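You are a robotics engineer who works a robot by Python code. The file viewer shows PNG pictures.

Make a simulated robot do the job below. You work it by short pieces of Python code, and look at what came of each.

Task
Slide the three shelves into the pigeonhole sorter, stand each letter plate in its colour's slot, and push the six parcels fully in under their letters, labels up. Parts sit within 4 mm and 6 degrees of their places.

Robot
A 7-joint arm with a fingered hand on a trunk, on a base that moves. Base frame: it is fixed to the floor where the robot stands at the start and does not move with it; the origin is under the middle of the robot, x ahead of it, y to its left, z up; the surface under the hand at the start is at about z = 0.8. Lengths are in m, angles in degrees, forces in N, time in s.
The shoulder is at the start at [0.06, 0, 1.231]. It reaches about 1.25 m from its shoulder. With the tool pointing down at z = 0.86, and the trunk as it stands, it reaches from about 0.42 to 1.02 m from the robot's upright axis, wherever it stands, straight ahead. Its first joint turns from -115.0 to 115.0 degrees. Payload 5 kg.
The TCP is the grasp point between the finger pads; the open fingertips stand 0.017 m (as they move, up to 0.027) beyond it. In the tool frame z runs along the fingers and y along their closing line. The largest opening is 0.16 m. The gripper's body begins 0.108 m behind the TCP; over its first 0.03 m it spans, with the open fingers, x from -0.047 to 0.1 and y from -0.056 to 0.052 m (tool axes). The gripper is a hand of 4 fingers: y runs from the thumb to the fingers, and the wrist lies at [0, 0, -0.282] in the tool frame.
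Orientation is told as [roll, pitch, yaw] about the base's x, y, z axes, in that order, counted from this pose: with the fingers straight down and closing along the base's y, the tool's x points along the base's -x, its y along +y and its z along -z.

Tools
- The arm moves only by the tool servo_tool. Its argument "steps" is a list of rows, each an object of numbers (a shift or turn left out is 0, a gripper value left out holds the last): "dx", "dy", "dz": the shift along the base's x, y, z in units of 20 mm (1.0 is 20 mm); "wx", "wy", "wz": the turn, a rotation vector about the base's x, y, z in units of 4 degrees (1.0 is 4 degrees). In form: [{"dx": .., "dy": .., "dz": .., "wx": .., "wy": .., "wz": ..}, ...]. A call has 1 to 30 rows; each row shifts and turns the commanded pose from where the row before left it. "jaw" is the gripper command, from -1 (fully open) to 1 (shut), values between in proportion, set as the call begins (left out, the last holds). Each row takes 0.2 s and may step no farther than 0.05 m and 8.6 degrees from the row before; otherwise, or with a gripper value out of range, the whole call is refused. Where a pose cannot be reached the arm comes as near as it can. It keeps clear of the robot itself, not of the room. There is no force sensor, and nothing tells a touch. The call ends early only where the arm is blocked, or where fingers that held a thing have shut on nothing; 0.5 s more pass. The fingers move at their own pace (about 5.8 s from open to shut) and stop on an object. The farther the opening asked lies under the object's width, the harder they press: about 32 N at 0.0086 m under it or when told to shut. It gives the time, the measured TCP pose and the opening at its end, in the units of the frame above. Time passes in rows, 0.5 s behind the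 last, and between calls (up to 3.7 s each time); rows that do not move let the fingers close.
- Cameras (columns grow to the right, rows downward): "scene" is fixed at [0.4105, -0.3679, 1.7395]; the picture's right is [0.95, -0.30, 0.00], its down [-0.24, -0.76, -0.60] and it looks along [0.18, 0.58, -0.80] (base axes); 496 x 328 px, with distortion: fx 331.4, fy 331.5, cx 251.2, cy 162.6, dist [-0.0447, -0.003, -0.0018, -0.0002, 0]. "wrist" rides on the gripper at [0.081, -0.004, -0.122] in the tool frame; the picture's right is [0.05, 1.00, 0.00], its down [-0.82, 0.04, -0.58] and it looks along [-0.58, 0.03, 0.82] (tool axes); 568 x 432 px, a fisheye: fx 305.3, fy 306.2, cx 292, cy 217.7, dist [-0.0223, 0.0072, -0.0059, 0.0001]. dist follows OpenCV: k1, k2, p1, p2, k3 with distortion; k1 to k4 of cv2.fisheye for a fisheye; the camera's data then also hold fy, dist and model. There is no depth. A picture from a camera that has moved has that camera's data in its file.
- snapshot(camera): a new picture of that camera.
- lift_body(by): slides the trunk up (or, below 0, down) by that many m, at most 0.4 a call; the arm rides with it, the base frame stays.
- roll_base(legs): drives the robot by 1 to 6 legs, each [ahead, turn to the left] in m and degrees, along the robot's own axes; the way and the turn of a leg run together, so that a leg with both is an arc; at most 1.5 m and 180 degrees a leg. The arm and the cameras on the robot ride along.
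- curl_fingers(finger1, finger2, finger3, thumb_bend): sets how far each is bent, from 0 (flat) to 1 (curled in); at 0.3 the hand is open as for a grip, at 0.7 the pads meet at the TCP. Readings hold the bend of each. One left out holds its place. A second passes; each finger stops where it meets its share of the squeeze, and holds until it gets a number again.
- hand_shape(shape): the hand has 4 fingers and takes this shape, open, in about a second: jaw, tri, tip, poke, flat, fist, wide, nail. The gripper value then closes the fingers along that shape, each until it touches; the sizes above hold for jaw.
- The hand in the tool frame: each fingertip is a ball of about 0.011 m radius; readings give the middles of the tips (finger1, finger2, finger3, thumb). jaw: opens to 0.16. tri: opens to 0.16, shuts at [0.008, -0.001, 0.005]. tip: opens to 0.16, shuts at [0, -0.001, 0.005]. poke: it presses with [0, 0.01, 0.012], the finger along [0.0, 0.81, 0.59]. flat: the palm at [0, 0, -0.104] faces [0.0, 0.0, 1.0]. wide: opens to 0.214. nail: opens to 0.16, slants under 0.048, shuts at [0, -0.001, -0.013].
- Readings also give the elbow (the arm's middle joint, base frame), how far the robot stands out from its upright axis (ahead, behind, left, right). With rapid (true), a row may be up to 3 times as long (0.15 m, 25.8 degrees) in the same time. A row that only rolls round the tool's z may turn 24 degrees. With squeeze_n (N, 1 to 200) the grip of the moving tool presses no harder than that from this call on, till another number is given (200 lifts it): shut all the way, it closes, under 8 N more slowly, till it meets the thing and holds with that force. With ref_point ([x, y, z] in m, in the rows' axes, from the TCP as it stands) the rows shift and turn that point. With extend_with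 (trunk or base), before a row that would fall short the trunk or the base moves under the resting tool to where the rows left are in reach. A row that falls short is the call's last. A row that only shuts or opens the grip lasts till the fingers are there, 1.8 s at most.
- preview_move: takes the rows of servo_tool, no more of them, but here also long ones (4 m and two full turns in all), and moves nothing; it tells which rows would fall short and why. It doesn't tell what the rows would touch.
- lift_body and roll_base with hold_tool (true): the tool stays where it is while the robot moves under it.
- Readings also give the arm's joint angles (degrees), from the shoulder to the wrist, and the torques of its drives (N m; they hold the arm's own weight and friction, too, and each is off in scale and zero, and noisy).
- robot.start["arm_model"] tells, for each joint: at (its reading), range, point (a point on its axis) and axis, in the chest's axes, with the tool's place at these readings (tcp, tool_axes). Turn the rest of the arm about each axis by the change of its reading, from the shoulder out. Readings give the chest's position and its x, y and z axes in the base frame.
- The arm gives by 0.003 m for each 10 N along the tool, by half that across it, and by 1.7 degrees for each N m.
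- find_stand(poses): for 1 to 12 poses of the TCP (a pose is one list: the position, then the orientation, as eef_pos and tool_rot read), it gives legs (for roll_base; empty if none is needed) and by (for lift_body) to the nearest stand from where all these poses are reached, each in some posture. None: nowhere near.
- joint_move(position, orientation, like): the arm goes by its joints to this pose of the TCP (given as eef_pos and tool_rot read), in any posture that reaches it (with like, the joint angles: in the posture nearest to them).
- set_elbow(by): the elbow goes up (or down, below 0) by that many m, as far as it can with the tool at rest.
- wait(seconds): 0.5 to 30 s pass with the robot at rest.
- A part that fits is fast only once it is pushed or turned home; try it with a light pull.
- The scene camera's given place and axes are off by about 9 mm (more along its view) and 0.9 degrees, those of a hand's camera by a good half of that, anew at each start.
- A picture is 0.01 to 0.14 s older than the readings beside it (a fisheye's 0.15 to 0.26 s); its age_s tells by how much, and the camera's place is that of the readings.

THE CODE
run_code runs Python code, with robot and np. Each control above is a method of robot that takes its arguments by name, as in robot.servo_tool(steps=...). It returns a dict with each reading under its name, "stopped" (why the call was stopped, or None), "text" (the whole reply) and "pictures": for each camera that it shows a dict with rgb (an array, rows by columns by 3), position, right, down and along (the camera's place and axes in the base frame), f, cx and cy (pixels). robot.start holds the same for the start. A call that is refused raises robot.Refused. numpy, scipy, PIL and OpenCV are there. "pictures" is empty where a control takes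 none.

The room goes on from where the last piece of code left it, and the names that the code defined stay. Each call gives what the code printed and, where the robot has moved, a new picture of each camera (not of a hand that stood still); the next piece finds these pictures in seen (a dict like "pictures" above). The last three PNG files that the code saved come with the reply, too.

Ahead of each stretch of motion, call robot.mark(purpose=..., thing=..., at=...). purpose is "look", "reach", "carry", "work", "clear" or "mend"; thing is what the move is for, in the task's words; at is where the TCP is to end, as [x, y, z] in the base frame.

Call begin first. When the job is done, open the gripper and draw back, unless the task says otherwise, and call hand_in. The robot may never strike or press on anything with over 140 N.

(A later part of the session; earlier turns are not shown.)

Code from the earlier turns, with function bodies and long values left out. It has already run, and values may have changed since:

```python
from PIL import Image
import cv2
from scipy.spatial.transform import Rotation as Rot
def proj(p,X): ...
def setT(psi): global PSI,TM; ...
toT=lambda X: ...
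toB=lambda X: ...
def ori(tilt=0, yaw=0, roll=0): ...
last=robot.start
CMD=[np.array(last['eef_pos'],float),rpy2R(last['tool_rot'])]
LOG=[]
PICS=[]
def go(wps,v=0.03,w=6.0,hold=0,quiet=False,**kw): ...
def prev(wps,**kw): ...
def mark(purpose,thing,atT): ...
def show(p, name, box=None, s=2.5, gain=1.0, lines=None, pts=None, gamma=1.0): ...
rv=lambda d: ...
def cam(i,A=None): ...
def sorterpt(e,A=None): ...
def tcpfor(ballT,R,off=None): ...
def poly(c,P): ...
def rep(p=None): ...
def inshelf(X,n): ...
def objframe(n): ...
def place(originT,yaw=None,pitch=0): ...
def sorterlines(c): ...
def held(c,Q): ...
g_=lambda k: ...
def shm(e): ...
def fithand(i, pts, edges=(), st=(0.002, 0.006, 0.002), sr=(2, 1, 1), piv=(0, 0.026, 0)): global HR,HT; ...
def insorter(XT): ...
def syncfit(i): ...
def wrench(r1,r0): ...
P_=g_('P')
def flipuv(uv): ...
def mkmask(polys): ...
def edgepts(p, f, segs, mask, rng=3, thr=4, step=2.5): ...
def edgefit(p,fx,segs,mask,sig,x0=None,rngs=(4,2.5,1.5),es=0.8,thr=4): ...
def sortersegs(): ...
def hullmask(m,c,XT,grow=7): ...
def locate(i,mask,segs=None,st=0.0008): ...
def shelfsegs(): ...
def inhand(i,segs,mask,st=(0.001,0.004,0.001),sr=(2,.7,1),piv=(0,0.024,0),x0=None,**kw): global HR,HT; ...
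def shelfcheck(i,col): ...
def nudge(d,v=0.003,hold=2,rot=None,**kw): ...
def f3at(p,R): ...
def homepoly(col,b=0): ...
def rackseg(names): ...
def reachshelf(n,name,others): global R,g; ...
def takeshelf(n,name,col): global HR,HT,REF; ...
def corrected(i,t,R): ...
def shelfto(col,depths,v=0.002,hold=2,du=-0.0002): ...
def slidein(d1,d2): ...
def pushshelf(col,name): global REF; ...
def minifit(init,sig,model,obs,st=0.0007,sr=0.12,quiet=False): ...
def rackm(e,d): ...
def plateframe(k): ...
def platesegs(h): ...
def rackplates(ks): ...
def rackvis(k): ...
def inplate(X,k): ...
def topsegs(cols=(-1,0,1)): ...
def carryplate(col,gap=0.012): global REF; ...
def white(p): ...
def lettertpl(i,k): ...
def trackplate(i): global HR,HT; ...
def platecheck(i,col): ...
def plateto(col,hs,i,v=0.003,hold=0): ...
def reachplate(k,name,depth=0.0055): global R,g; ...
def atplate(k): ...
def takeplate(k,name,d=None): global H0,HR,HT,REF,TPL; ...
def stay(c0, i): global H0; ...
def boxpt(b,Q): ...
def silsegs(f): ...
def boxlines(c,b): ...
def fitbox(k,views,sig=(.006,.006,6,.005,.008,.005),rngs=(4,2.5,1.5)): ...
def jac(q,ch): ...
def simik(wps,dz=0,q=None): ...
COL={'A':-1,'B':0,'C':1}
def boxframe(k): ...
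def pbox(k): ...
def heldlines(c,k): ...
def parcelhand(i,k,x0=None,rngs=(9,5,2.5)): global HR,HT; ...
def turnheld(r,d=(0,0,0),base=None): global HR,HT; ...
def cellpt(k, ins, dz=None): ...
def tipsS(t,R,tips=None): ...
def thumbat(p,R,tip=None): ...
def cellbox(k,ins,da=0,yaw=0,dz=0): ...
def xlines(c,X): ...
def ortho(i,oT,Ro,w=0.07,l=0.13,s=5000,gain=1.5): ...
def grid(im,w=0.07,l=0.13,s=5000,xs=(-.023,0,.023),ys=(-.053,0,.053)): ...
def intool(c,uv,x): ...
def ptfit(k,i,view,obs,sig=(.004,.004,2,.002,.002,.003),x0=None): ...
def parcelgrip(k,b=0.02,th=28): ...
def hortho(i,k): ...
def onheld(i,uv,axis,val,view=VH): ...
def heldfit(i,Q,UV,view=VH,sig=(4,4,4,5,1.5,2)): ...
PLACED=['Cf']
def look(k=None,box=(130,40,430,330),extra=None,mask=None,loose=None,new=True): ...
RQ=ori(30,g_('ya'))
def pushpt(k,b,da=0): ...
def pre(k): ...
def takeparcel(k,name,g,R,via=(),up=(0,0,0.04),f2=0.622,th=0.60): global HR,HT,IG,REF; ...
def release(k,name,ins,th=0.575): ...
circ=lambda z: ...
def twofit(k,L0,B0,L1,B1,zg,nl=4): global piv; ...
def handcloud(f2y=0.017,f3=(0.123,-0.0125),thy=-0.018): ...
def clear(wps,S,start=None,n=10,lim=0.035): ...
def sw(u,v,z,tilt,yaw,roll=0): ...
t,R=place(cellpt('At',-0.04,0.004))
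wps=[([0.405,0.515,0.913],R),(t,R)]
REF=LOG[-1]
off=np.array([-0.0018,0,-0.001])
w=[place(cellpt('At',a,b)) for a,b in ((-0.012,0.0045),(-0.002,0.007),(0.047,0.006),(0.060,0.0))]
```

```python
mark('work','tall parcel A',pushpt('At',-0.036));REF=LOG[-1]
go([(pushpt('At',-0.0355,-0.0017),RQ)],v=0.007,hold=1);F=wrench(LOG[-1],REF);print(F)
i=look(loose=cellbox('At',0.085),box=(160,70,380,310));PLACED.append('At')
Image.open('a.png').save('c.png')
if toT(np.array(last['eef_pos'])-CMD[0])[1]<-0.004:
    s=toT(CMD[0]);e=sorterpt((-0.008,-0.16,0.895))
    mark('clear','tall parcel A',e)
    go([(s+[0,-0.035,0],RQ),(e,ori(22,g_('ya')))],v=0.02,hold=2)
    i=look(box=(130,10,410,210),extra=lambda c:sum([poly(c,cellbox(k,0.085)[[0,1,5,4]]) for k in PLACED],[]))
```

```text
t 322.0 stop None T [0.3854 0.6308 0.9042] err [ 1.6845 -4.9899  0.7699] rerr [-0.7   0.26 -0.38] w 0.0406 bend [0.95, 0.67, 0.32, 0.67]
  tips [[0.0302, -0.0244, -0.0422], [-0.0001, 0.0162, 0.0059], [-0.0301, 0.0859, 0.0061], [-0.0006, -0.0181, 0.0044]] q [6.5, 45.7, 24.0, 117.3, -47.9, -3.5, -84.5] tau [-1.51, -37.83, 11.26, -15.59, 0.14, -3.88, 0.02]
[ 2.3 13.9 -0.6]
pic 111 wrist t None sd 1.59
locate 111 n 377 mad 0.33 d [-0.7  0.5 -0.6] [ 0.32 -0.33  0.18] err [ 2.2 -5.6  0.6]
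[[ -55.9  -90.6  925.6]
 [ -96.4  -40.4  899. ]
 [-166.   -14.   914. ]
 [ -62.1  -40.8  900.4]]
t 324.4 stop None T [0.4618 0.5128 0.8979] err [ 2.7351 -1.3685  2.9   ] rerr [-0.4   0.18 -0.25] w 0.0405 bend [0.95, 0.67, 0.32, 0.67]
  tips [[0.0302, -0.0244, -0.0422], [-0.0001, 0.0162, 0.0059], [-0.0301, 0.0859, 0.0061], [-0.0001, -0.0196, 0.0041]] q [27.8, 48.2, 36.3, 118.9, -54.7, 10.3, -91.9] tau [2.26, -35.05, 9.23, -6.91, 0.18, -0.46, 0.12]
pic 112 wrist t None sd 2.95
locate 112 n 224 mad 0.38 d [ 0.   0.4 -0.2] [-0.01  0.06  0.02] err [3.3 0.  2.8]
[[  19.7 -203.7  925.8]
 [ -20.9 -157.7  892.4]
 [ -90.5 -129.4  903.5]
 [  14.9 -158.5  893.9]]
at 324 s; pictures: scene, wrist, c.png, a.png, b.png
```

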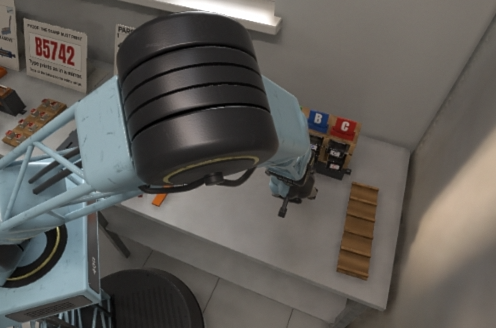

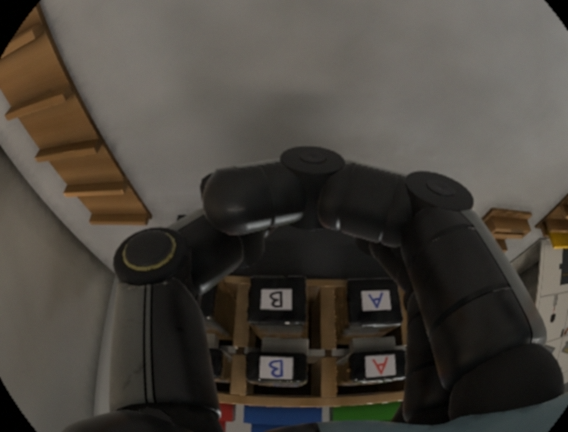

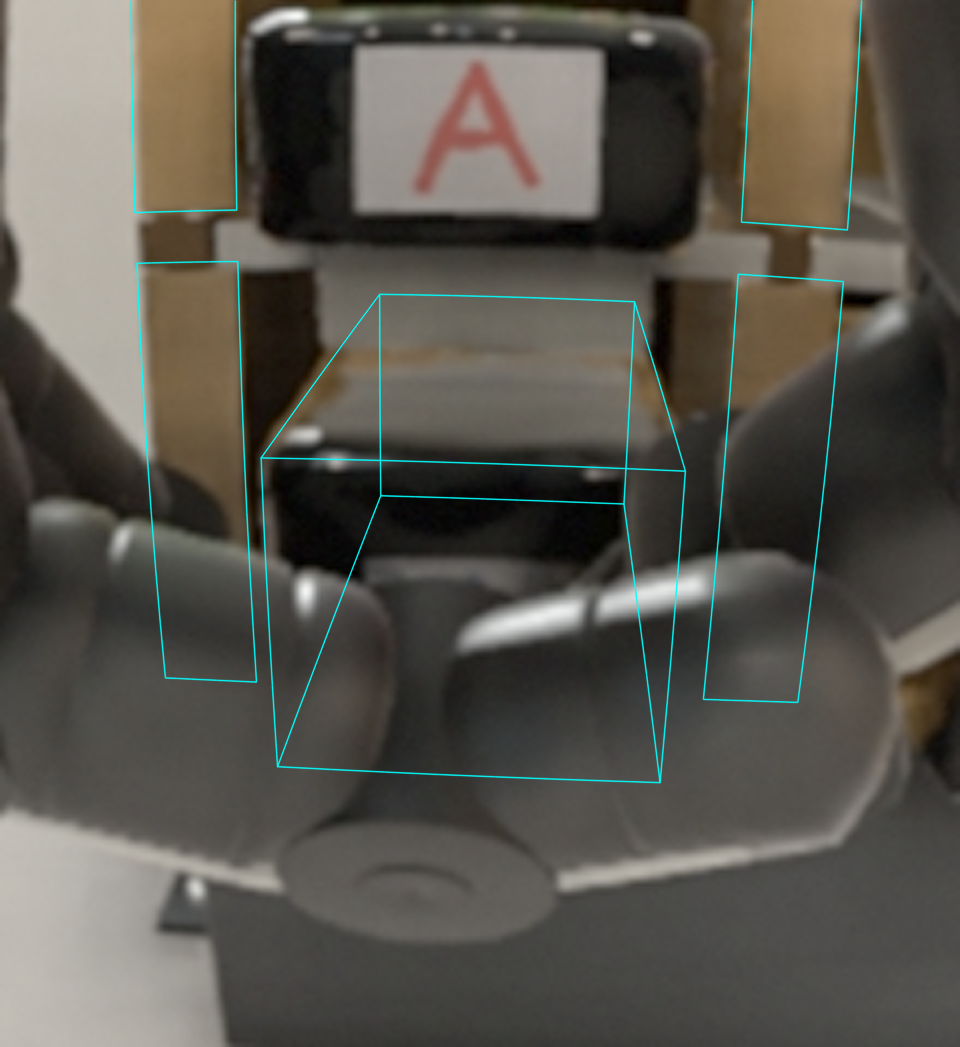

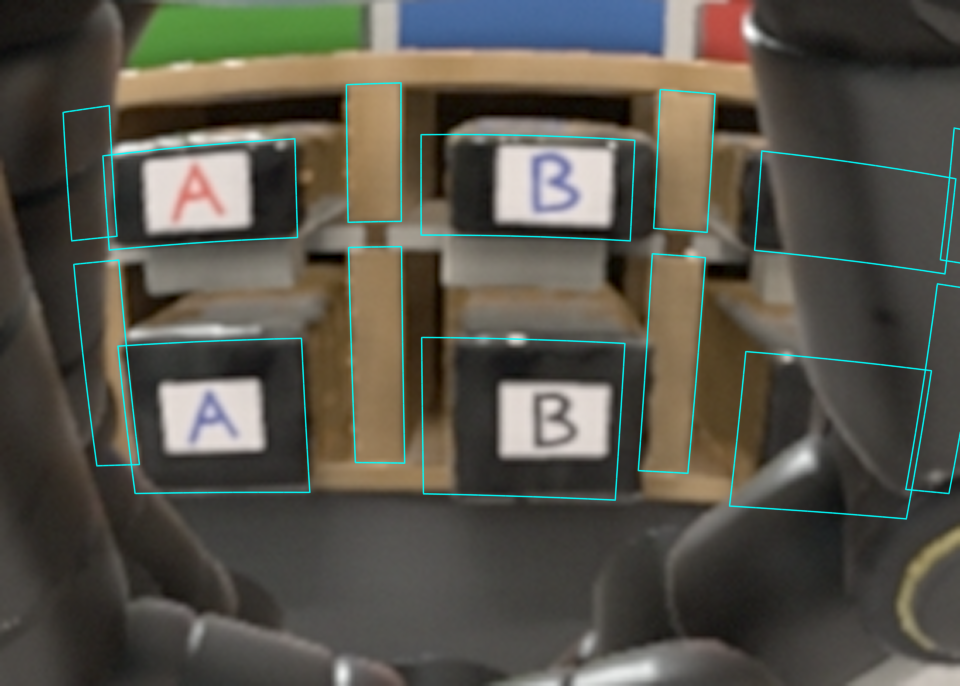

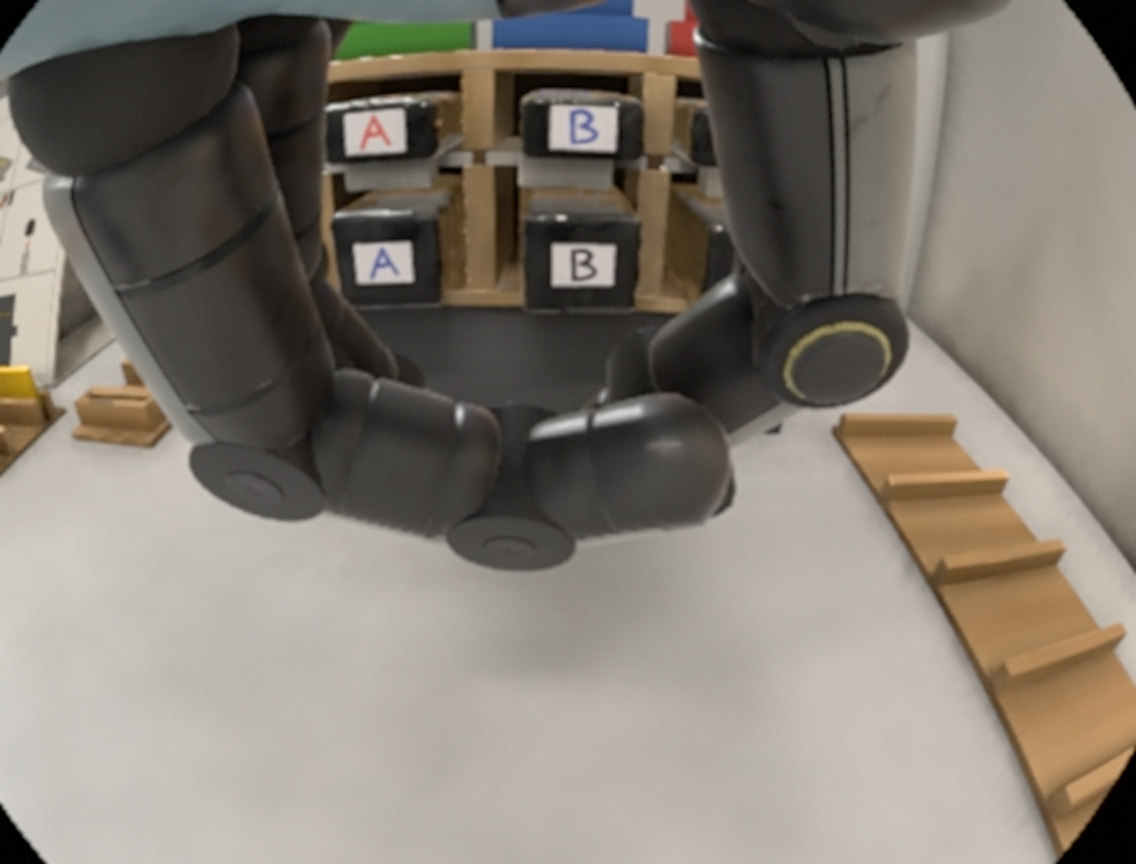

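```python
RF=rv([0,0,g_('ya')])@rv([90,0,0])
def front(i,s=4000):
    im=ortho(i,sorterpt((0,-0.0256,0.927)),RF,w=0.25,l=0.11,s=s,gain=1.4)
    return grid(im,0.25,0.11,s,xs=[c+d for c in (-.08,0,.08) for d in (-.0137,.0137)],ys=(.9601-.927+.0096,.9601-.927-.0096,.8995-.927+.0096,.8995-.927-.0096))
def lab(im,t): cv2.putText(im,str(t),(5,25),0,0.9,(255,255,0),2);return im
Image.fromarray(np.vstack([np.hstack([lab(front(j,3000),j) for j in r]) for r in ((77,78),(80,87),(92,94))])).save('a.png')
Image.fromarray(np.vstack([np.hstack([lab(front(j,3000),j) for j in r]) for r in ((105,108),(109,110),(111,112))])).save('b.png')
```

```text
at 324 s; pictures: a.png, b.png
```

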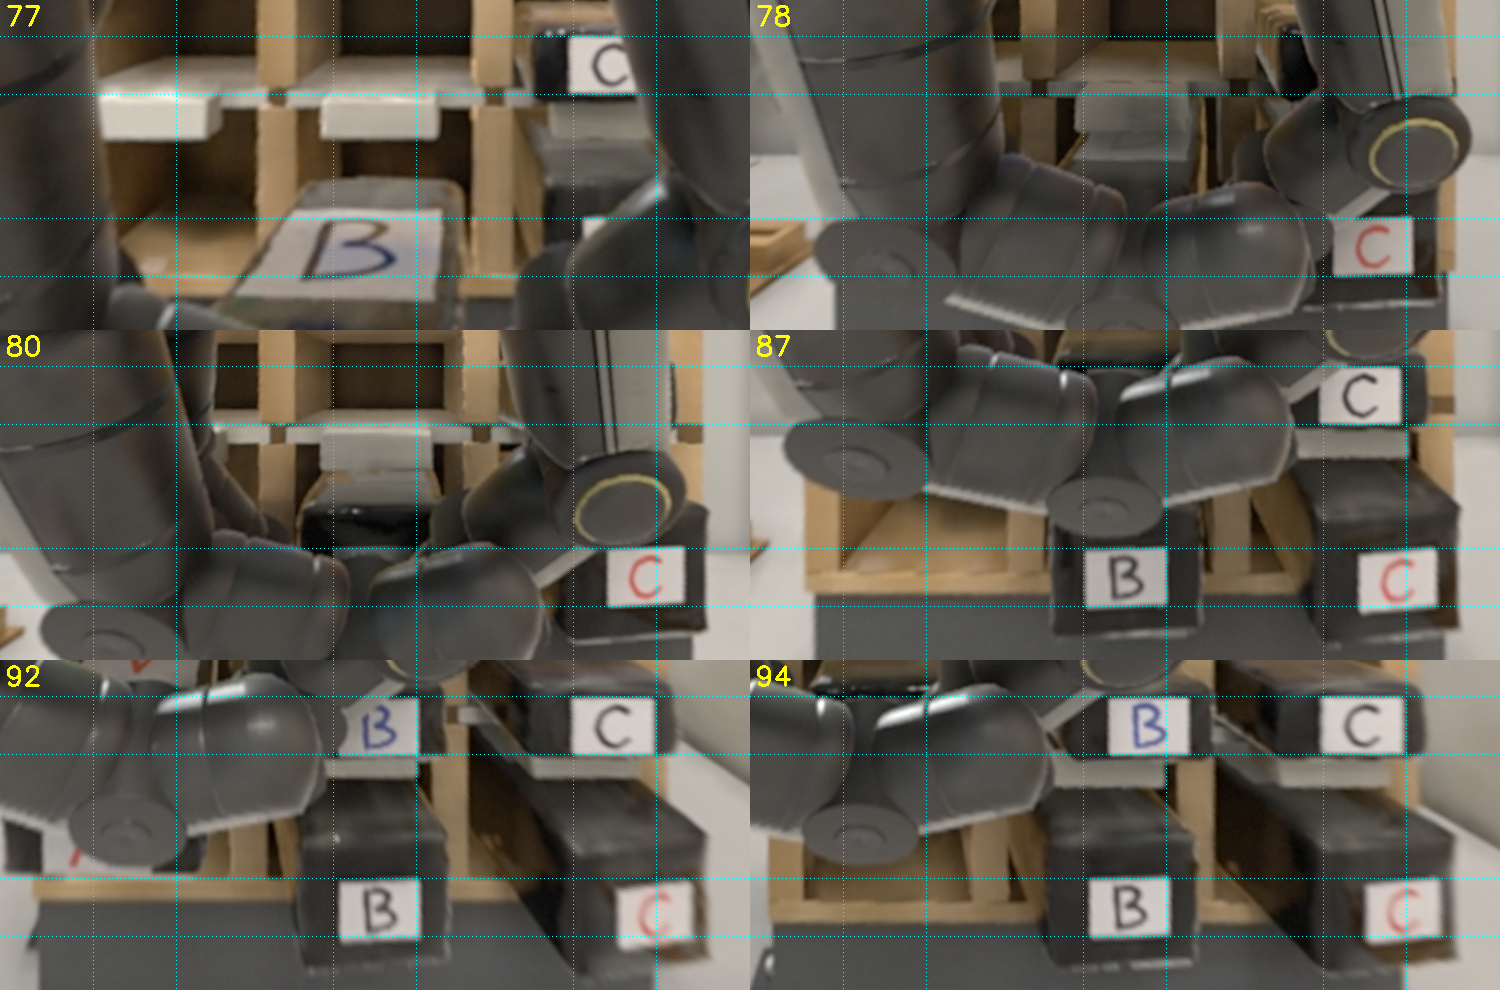

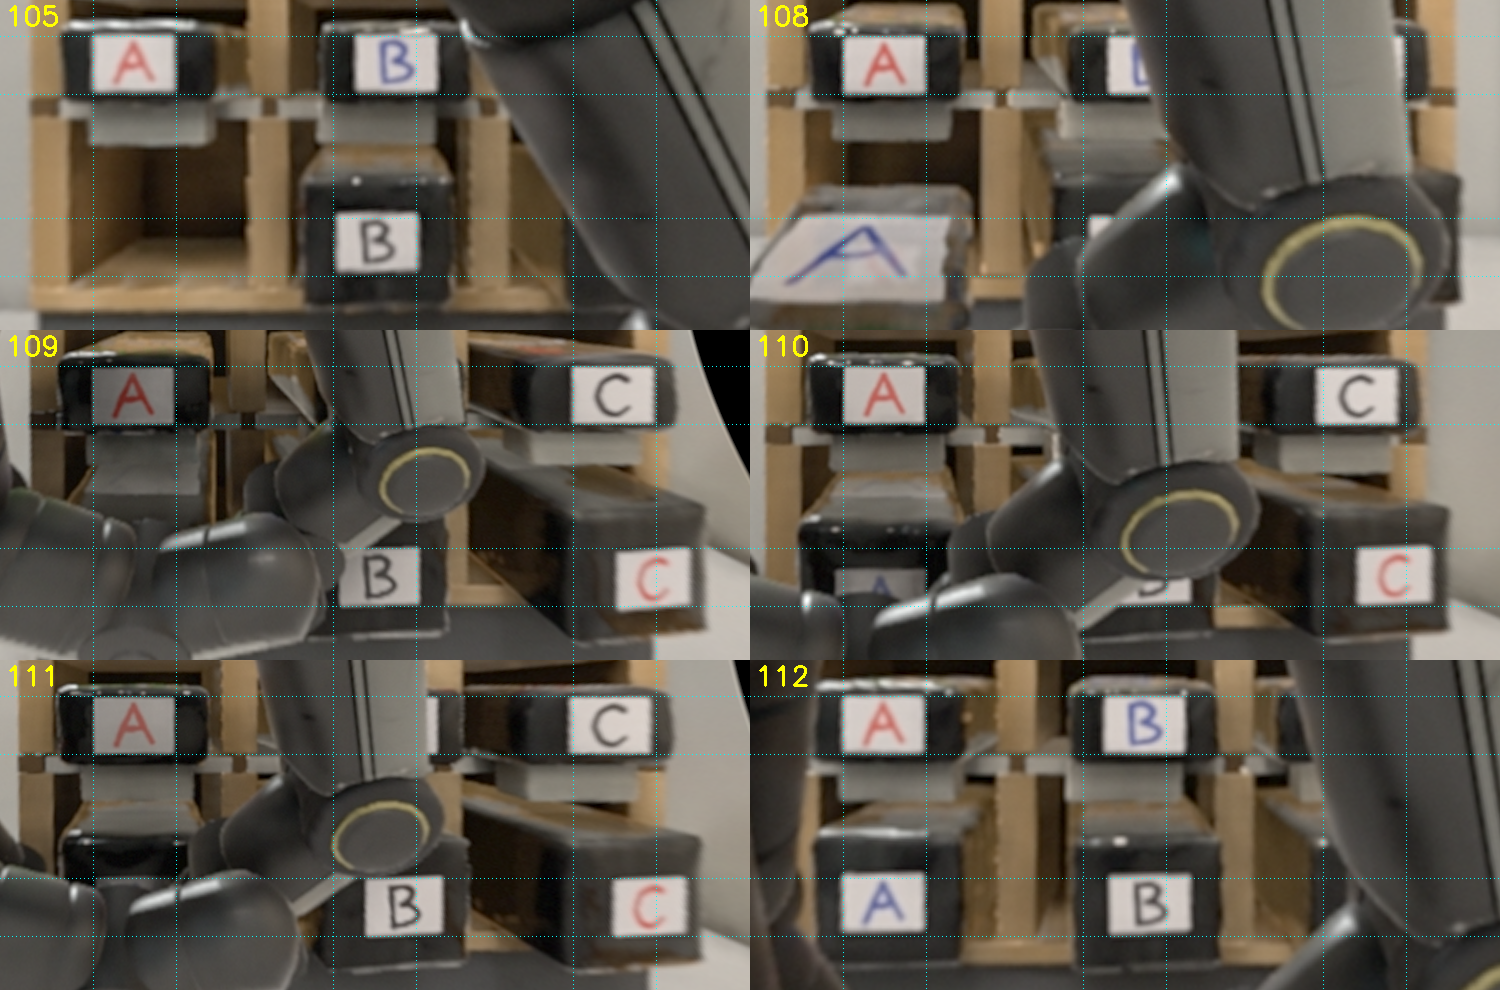

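```python
def skew(k,rear,frontx):
    ya=np.degrees(np.arctan2(rear-frontx,110));return cellbox(k,0.0845-abs(np.sin(np.radians(ya)))*0.025,(rear+frontx)/2000,ya)
H={'Bt':(8.3,-1),'Bf':(6.8,-1),'Ct':(10.3,0)}
ims=[]
for j,k,hw in ((112,'Bt',45),(112,'Bf',45),(109,'Bf',45),(87,'Ct',60),(109,'Ct',65),(105,'Bf',45)):
    c=cam(j);X=skew(k,*H[k]);uv=np.array([567,431])-proj(c,toB(X)).mean(0)
    uv=np.clip(uv,hw,np.array([567,431])-hw)
    show(PICS[j],'t.png',(uv[0]-hw,uv[1]-hw,uv[0]+hw,uv[1]+hw),520/(2*hw),gain=1.7,gamma=0.65,lines=xlines(c,X))
    ims.append(cv2.resize(np.array(Image.open('t.png')),(520,520)))
Image.fromarray(np.vstack([np.hstack(ims[:3]),np.hstack(ims[3:])])).save('a.png')
```

```text
at 324 s; pictures: t.png, a.png
```

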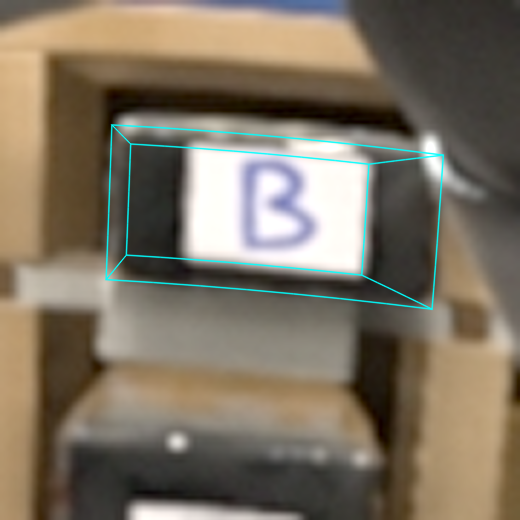

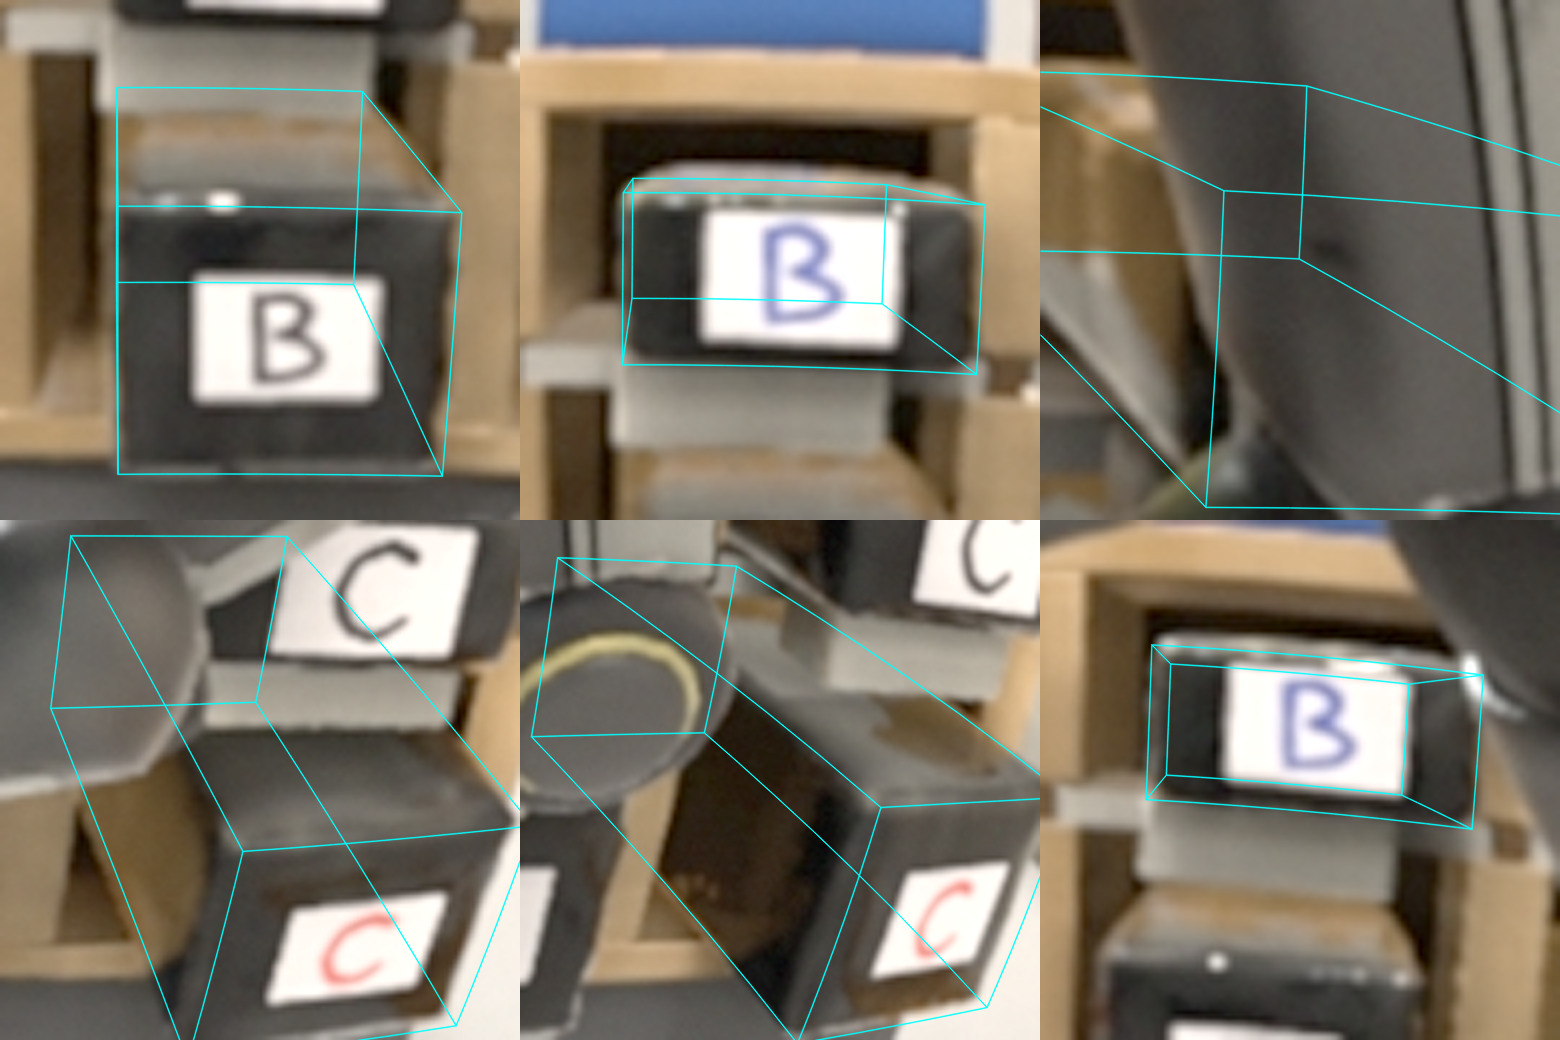

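```python
RM=ori(25,g_('ya'));F3=np.array(last['fingertips'][2])
def mp_(k,da,b,dz=0): return tcpfor(sorterpt((COL[k[0]]*P_+da/1000,b,(0.9595 if k[1]=='f' else 0.898)+dz)),RM,F3)
wps=[(mp_('Ct',7.5,-0.062),RM),(mp_('Ct',8,-0.040),RM),(mp_('Ct',-1.5,-0.0365),RM)]
clear(wps,handcloud(0.016,(0.086,0.006),-0.019));prev(wps)
mark('mend','tall parcel C',wps[-1][0])
go(wps[:1],v=0.025);REF=LOG[-1]
go(wps[1:],v=0.004,hold=2);print(wrench(LOG[-1],REF))
i=look(box=(0,60,280,320),extra=lambda c:sum([poly(c,cellbox(k,0.085)[[0,1,5,4]]) for k in ('Ct','Cf','Bt','Bf')],[]))
```

```text
0 [0.64  0.584 0.891] {'parcels': (20, 'f3', 1.0)}
1 [0.641 0.606 0.891] {'parcels': (-2, 'f3', 1.0), 'sorter': (25, 'f3', 1.0), 'plates': (31, 'f3', 1.0)}
2 [0.631 0.609 0.891] {'sorter': (22, 'f3', 1.0), 'plates': (28, 'f3', 1.0), 'parcels': (-5, 'f3', 1.0)}
every row is in reach
fingertips at the last pose, as now bent (base frame): [[0.866, 0.012, 0.919], [0.865, 0.075, 0.888], [0.829, 0.14, 0.901], [0.892, 0.052, 0.89]]
t 326.6 stop None T [0.6421 0.5834 0.8921] err [ 1.8832 -0.2321  1.2923] rerr [-0.6   0.09 -0.29] w 0.0405 bend [0.95, 0.67, 0.32, 0.67]
  tips [[0.0302, -0.0244, -0.0422], [0.0001, 0.0168, 0.0062], [-0.0301, 0.0859, 0.0061], [-0.0001, -0.0196, 0.0041]] q [36.0, 66.8, 50.4, 90.1, -49.0, 30.8, -113.4] tau [1.87, -42.68, 14.61, -7.98, 0.32, -0.38, 0.13]
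t 329.4 stop None T [0.633  0.6075 0.8926] err [ 1.9722 -1.618   1.7923] rerr [-0.5   0.09  0.51] w 0.0405 bend [0.95, 0.67, 0.33, 0.67]
  tips [[0.0302, -0.0244, -0.0422], [0.0001, 0.0168, 0.0062], [-0.0291, 0.0856, 0.0061], [-0.0001, -0.0196, 0.0041]] q [33.6, 67.1, 50.2, 88.8, -49.0, 31.1, -112.6] tau [0.79, -43.78, 16.44, -10.01, 0.73, -1.62, 0.5]
[1.1 3.8 1.5]
pic 113 wrist t None sd 2.22
locate 113 n 87 mad 0.11 d [ 0.1  1.8 -0.4] [ 0.02 -0.02 -0.03] err [2.3 0.2 2.3]
[[ 191.9 -111.   918.9]
 [ 150.2  -63.9  887.4]
 [  81.2  -37.9  899.7]
 [ 186.6  -64.2  889.4]]
at 329 s; pictures: scene, wrist, a.png, b.png
```

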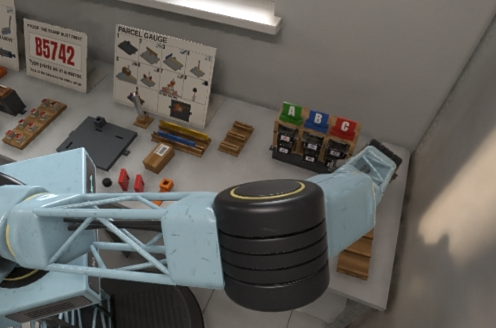

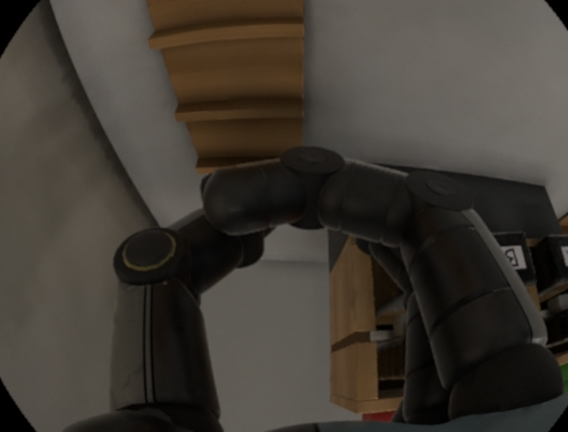

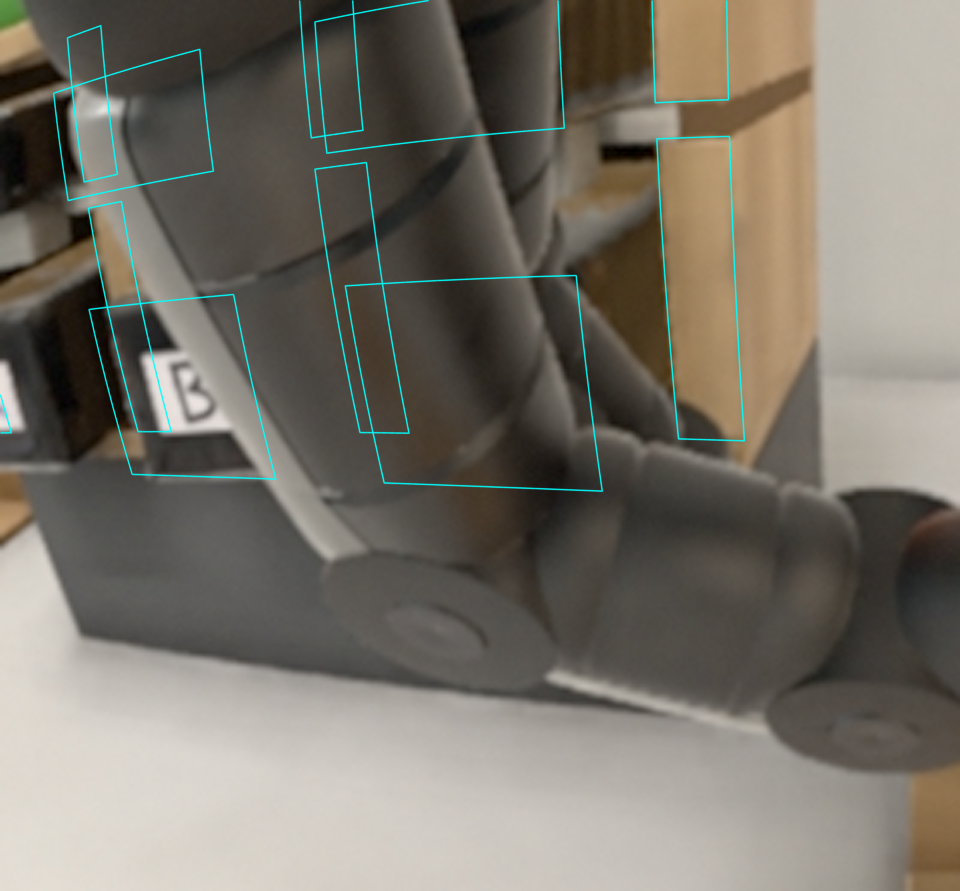

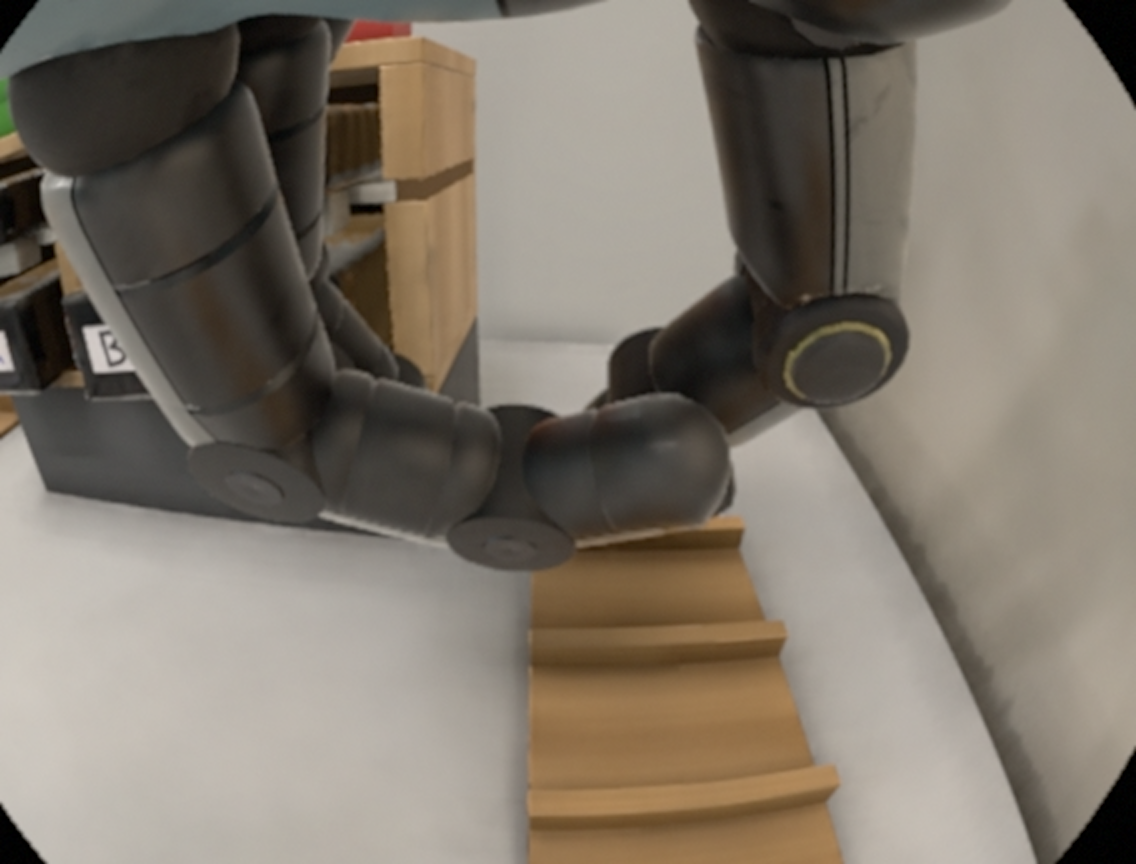

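```python
mark('mend','tall parcel B',mp_('Bt',-1.5,-0.0355))
go([(mp_('Ct',-2,-0.050),RM)],v=0.006,quiet=True)
go([(mp_('Ct',-8,-0.062),RM),(mp_('Bt',6.5,-0.062),RM)],v=0.025,hold=2)
i=look();Image.fromarray(front(i)).save('a.png')
```

```text
t 332.4 stop None T [0.5597 0.5823 0.8931] err [ 0.7631 -0.782   2.2923] rerr [-0.4  -0.09 -0.27] w 0.0405 bend [0.95, 0.67, 0.32, 0.67]
  tips [[0.0302, -0.0244, -0.0422], [0.0001, 0.0168, 0.0062], [-0.0294, 0.0861, 0.0071], [-0.0001, -0.0196, 0.0041]] q [32.2, 59.9, 44.8, 101.8, -51.3, 21.1, -103.2] tau [2.56, -39.38, 12.89, -7.98, 0.33, -0.45, 0.1]
pic 114 wrist t None sd 3.67
locate 114 n 241 mad 0.35 d [ 0.2  0.7 -2.1] [-0.01  0.05 -0.15] err [ 1.8  0.2 -0.5]
[[ 118.2 -136.9  916.2]
 [  77.4  -89.1  884.7]
 [   8.3  -61.4  896.1]
 [ 113.8  -90.1  886.7]]
at 332 s; pictures: scene, wrist, b.png, a.png
```

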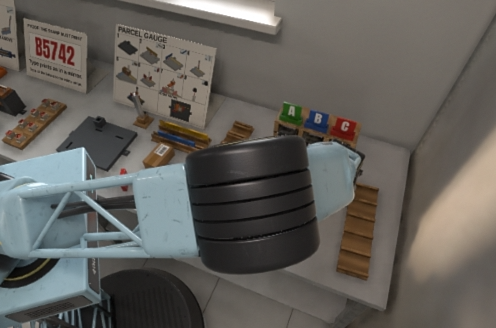

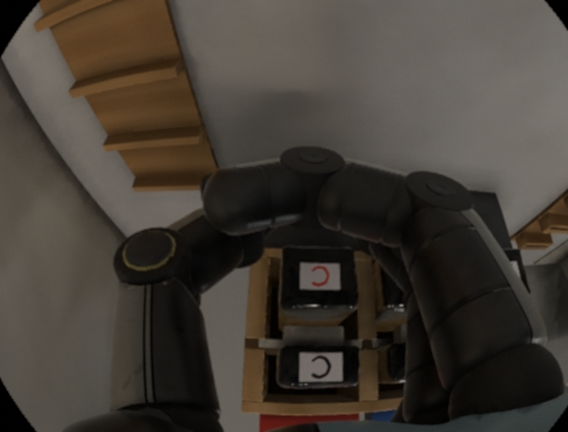

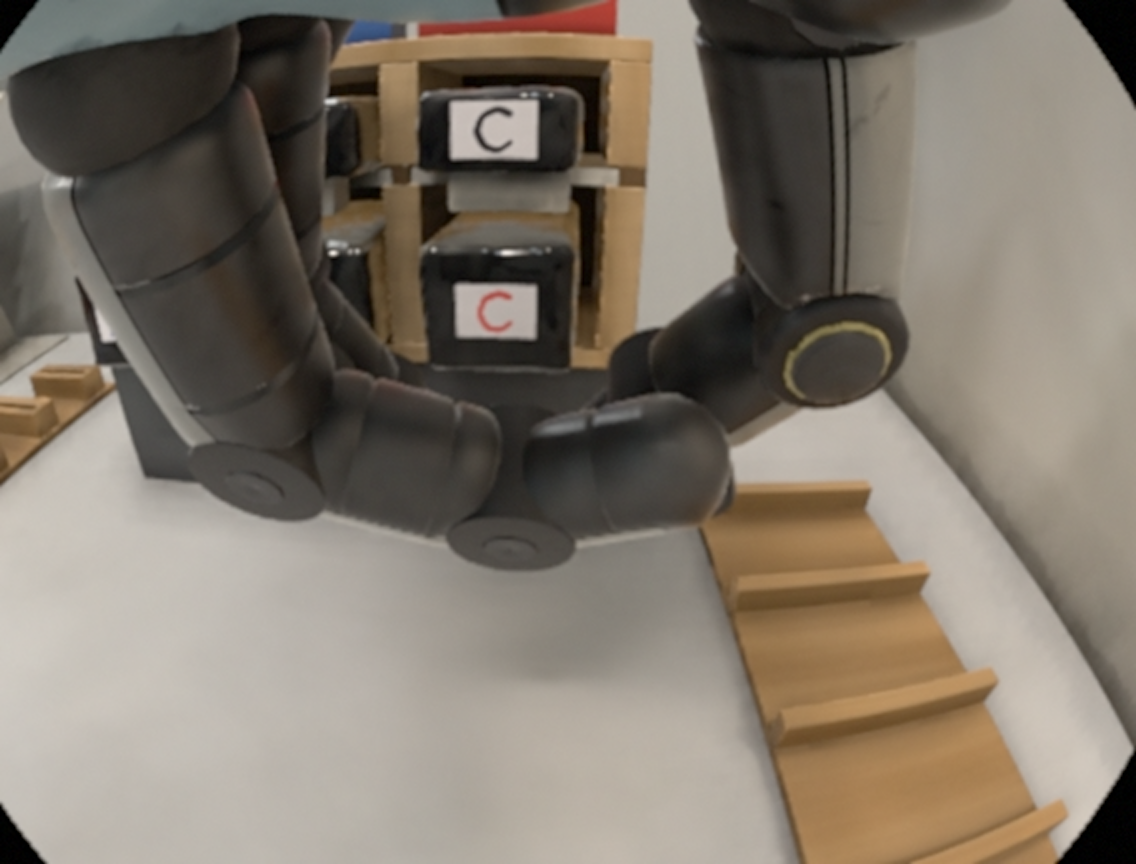

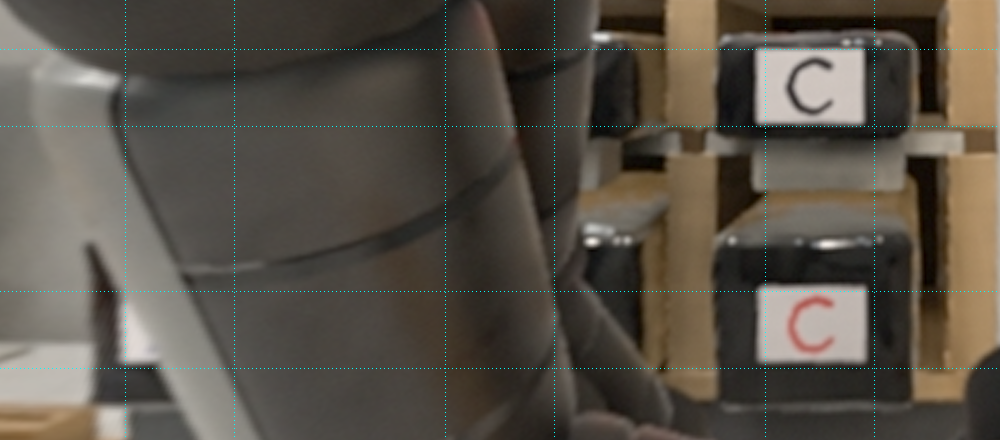

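```python
REF=LOG[-1]
go([(mp_('Bt',6.5,-0.040),RM),(mp_('Bt',-0.7,-0.0362),RM)],v=0.004,hold=1);print(wrench(LOG[-1],REF))
mark('mend','flat parcel B',mp_('Bf',-1.0,-0.036))
go([(mp_('Bt',-1.0,-0.050),RM)],v=0.006,quiet=True)
go([(mp_('Bt',0,-0.062,0.006),RM),(mp_('Bf',5,-0.062),RM)],v=0.025,hold=2)
i=look();Image.fromarray(front(i)).save('a.png')
```

```text
t 334.9 stop None T [0.552  0.6083 0.8943] err [ 0.5142 -0.4841  3.4923] rerr [-0.4   0.09  0.51] w 0.0405 bend [0.95, 0.67, 0.32, 0.67]
  tips [[0.0302, -0.0244, -0.0422], [0.0001, 0.0168, 0.0062], [-0.0305, 0.0858, 0.0055], [-0.0001, -0.0196, 0.0041]] q [29.8, 60.5, 45.1, 99.6, -50.9, 22.4, -102.9] tau [0.84, -40.85, 14.72, -10.44, 0.61, -1.55, 0.49]
[0.8 3.6 1.6]
t 337.4 stop None T [0.5603 0.5806 0.9547] err [ 2.8903 -2.461   2.3923] rerr [-0.4   0.27  0.1 ] w 0.0405 bend [0.95, 0.67, 0.32, 0.67]
  tips [[0.0302, -0.0244, -0.0422], [0.0001, 0.0168, 0.0062], [-0.0295, 0.0868, 0.0057], [-0.0001, -0.0196, 0.0041]] q [35.6, 56.1, 50.4, 102.5, -47.6, 26.3, -105.5] tau [2.45, -38.07, 14.07, -9.14, 0.36, -0.46, 0.13]
pic 115 wrist t None sd 1.35
locate 115 n 227 mad 0.16 d [ 0.   0.5 -0.2] [ 0.1  -0.09  0.03] err [ 3.6 -1.3  3. ]
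[[ 119.  -138.2  980.9]
 [  77.6  -90.6  949.7]
 [   7.7  -64.   962.8]
 [ 114.1  -91.3  951.6]]
at 337 s; pictures: scene, wrist, b.png, a.png
```

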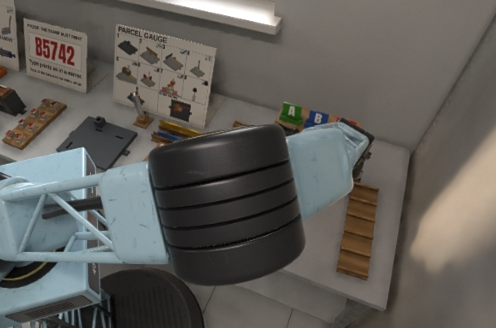

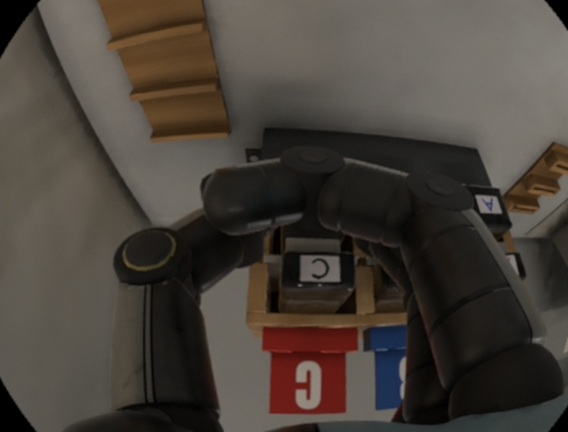

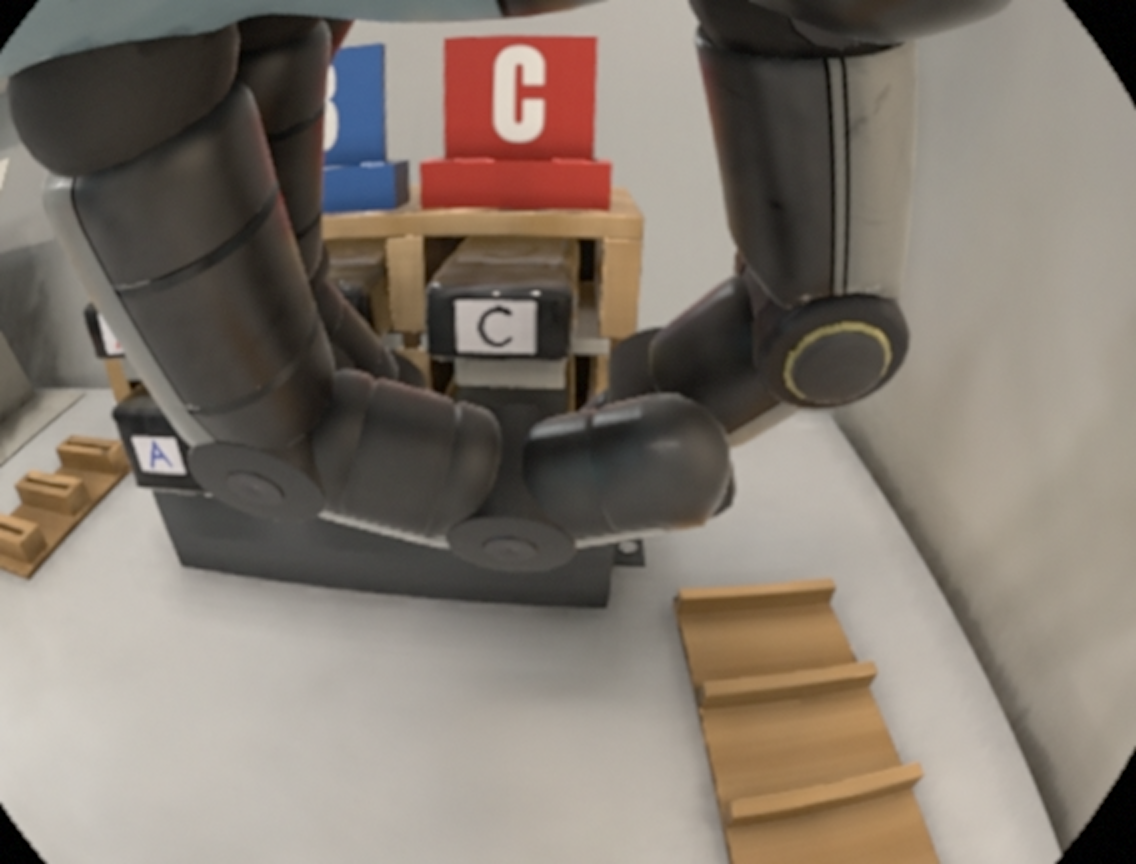

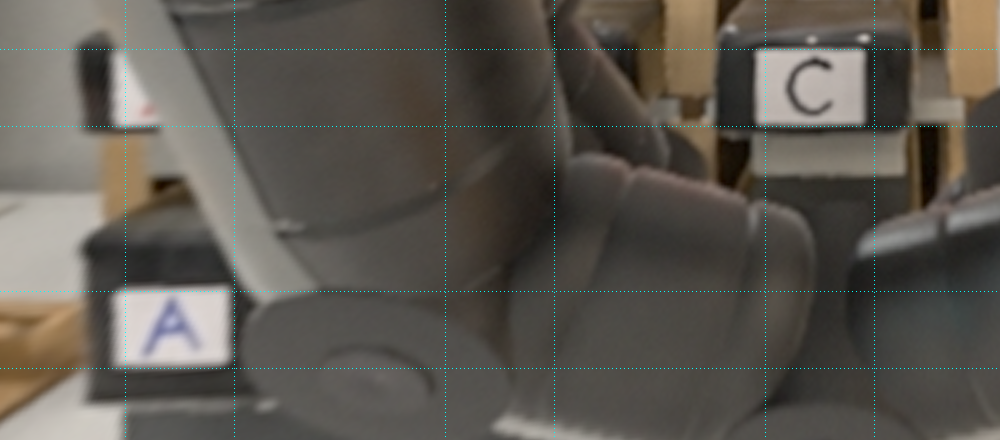

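```python
REF=LOG[-1]
go([(mp_('Bf',5,-0.0395,-0.002),RM),(mp_('Bf',-0.8,-0.0358,-0.002),RM)],v=0.004,hold=1);print(wrench(LOG[-1],REF))
e=sorterpt((-0.004,-0.125,0.915))
mark('clear','flat parcel B',e)
go([(mp_('Bf',-1.0,-0.050,-0.002),RM)],v=0.006,quiet=True)
go([(mp_('Bf',-5,-0.066,-0.002),RM),(e,ori(22,g_('ya')))],v=0.025,hold=2)
i=look(box=(130,10,410,210),extra=lambda c:sum([xlines(c,cellbox(k,0.0845)) for k in ('Bt','Bf')],[]));Image.fromarray(front(i)).save('c.png')
```

```text
t 339.5 stop None T [0.5541 0.6076 0.9522] err [ 2.6785 -1.639   1.8923] rerr [-0.4   0.09  0.31] w 0.0405 bend [0.95, 0.67, 0.32, 0.67]
  tips [[0.0302, -0.0244, -0.0422], [0.0001, 0.0168, 0.0062], [-0.0307, 0.0854, 0.0061], [-0.0001, -0.0196, 0.0041]] q [32.7, 56.9, 49.8, 100.3, -47.6, 26.9, -104.5] tau [0.15, -38.05, 15.71, -10.09, 0.76, -1.32, 0.55]
[-0.7  3.6  0.1]
t 342.4 stop None T [0.4638 0.5475 0.9171] err [ 1.0868 -1.7252  2.1   ] rerr [-0.1   0.37 -0.38] w 0.0405 bend [0.95, 0.67, 0.32, 0.67]
  tips [[0.0302, -0.0244, -0.0422], [0.0001, 0.0168, 0.0062], [-0.0298, 0.0872, 0.0063], [-0.0001, -0.0196, 0.0041]] q [27.2, 48.6, 39.3, 115.8, -51.7, 14.0, -93.0] tau [2.91, -33.82, 9.66, -7.95, 0.29, -0.39, 0.16]
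pic 116 wrist t None sd 2.77
locate 116 n 243 mad 0.25 d [ 1.1  0.4 -0.6] [-0.08 -0.01 -0.08] err [ 2.3 -1.4  1.5]
[[  22.5 -170.4  944.2]
 [ -18.6 -124.1  910.8]
 [ -88.7  -95.8  922.2]
 [  17.8 -125.   912.6]]
at 342 s; pictures: scene, wrist, a.png, b.png, c.png
```

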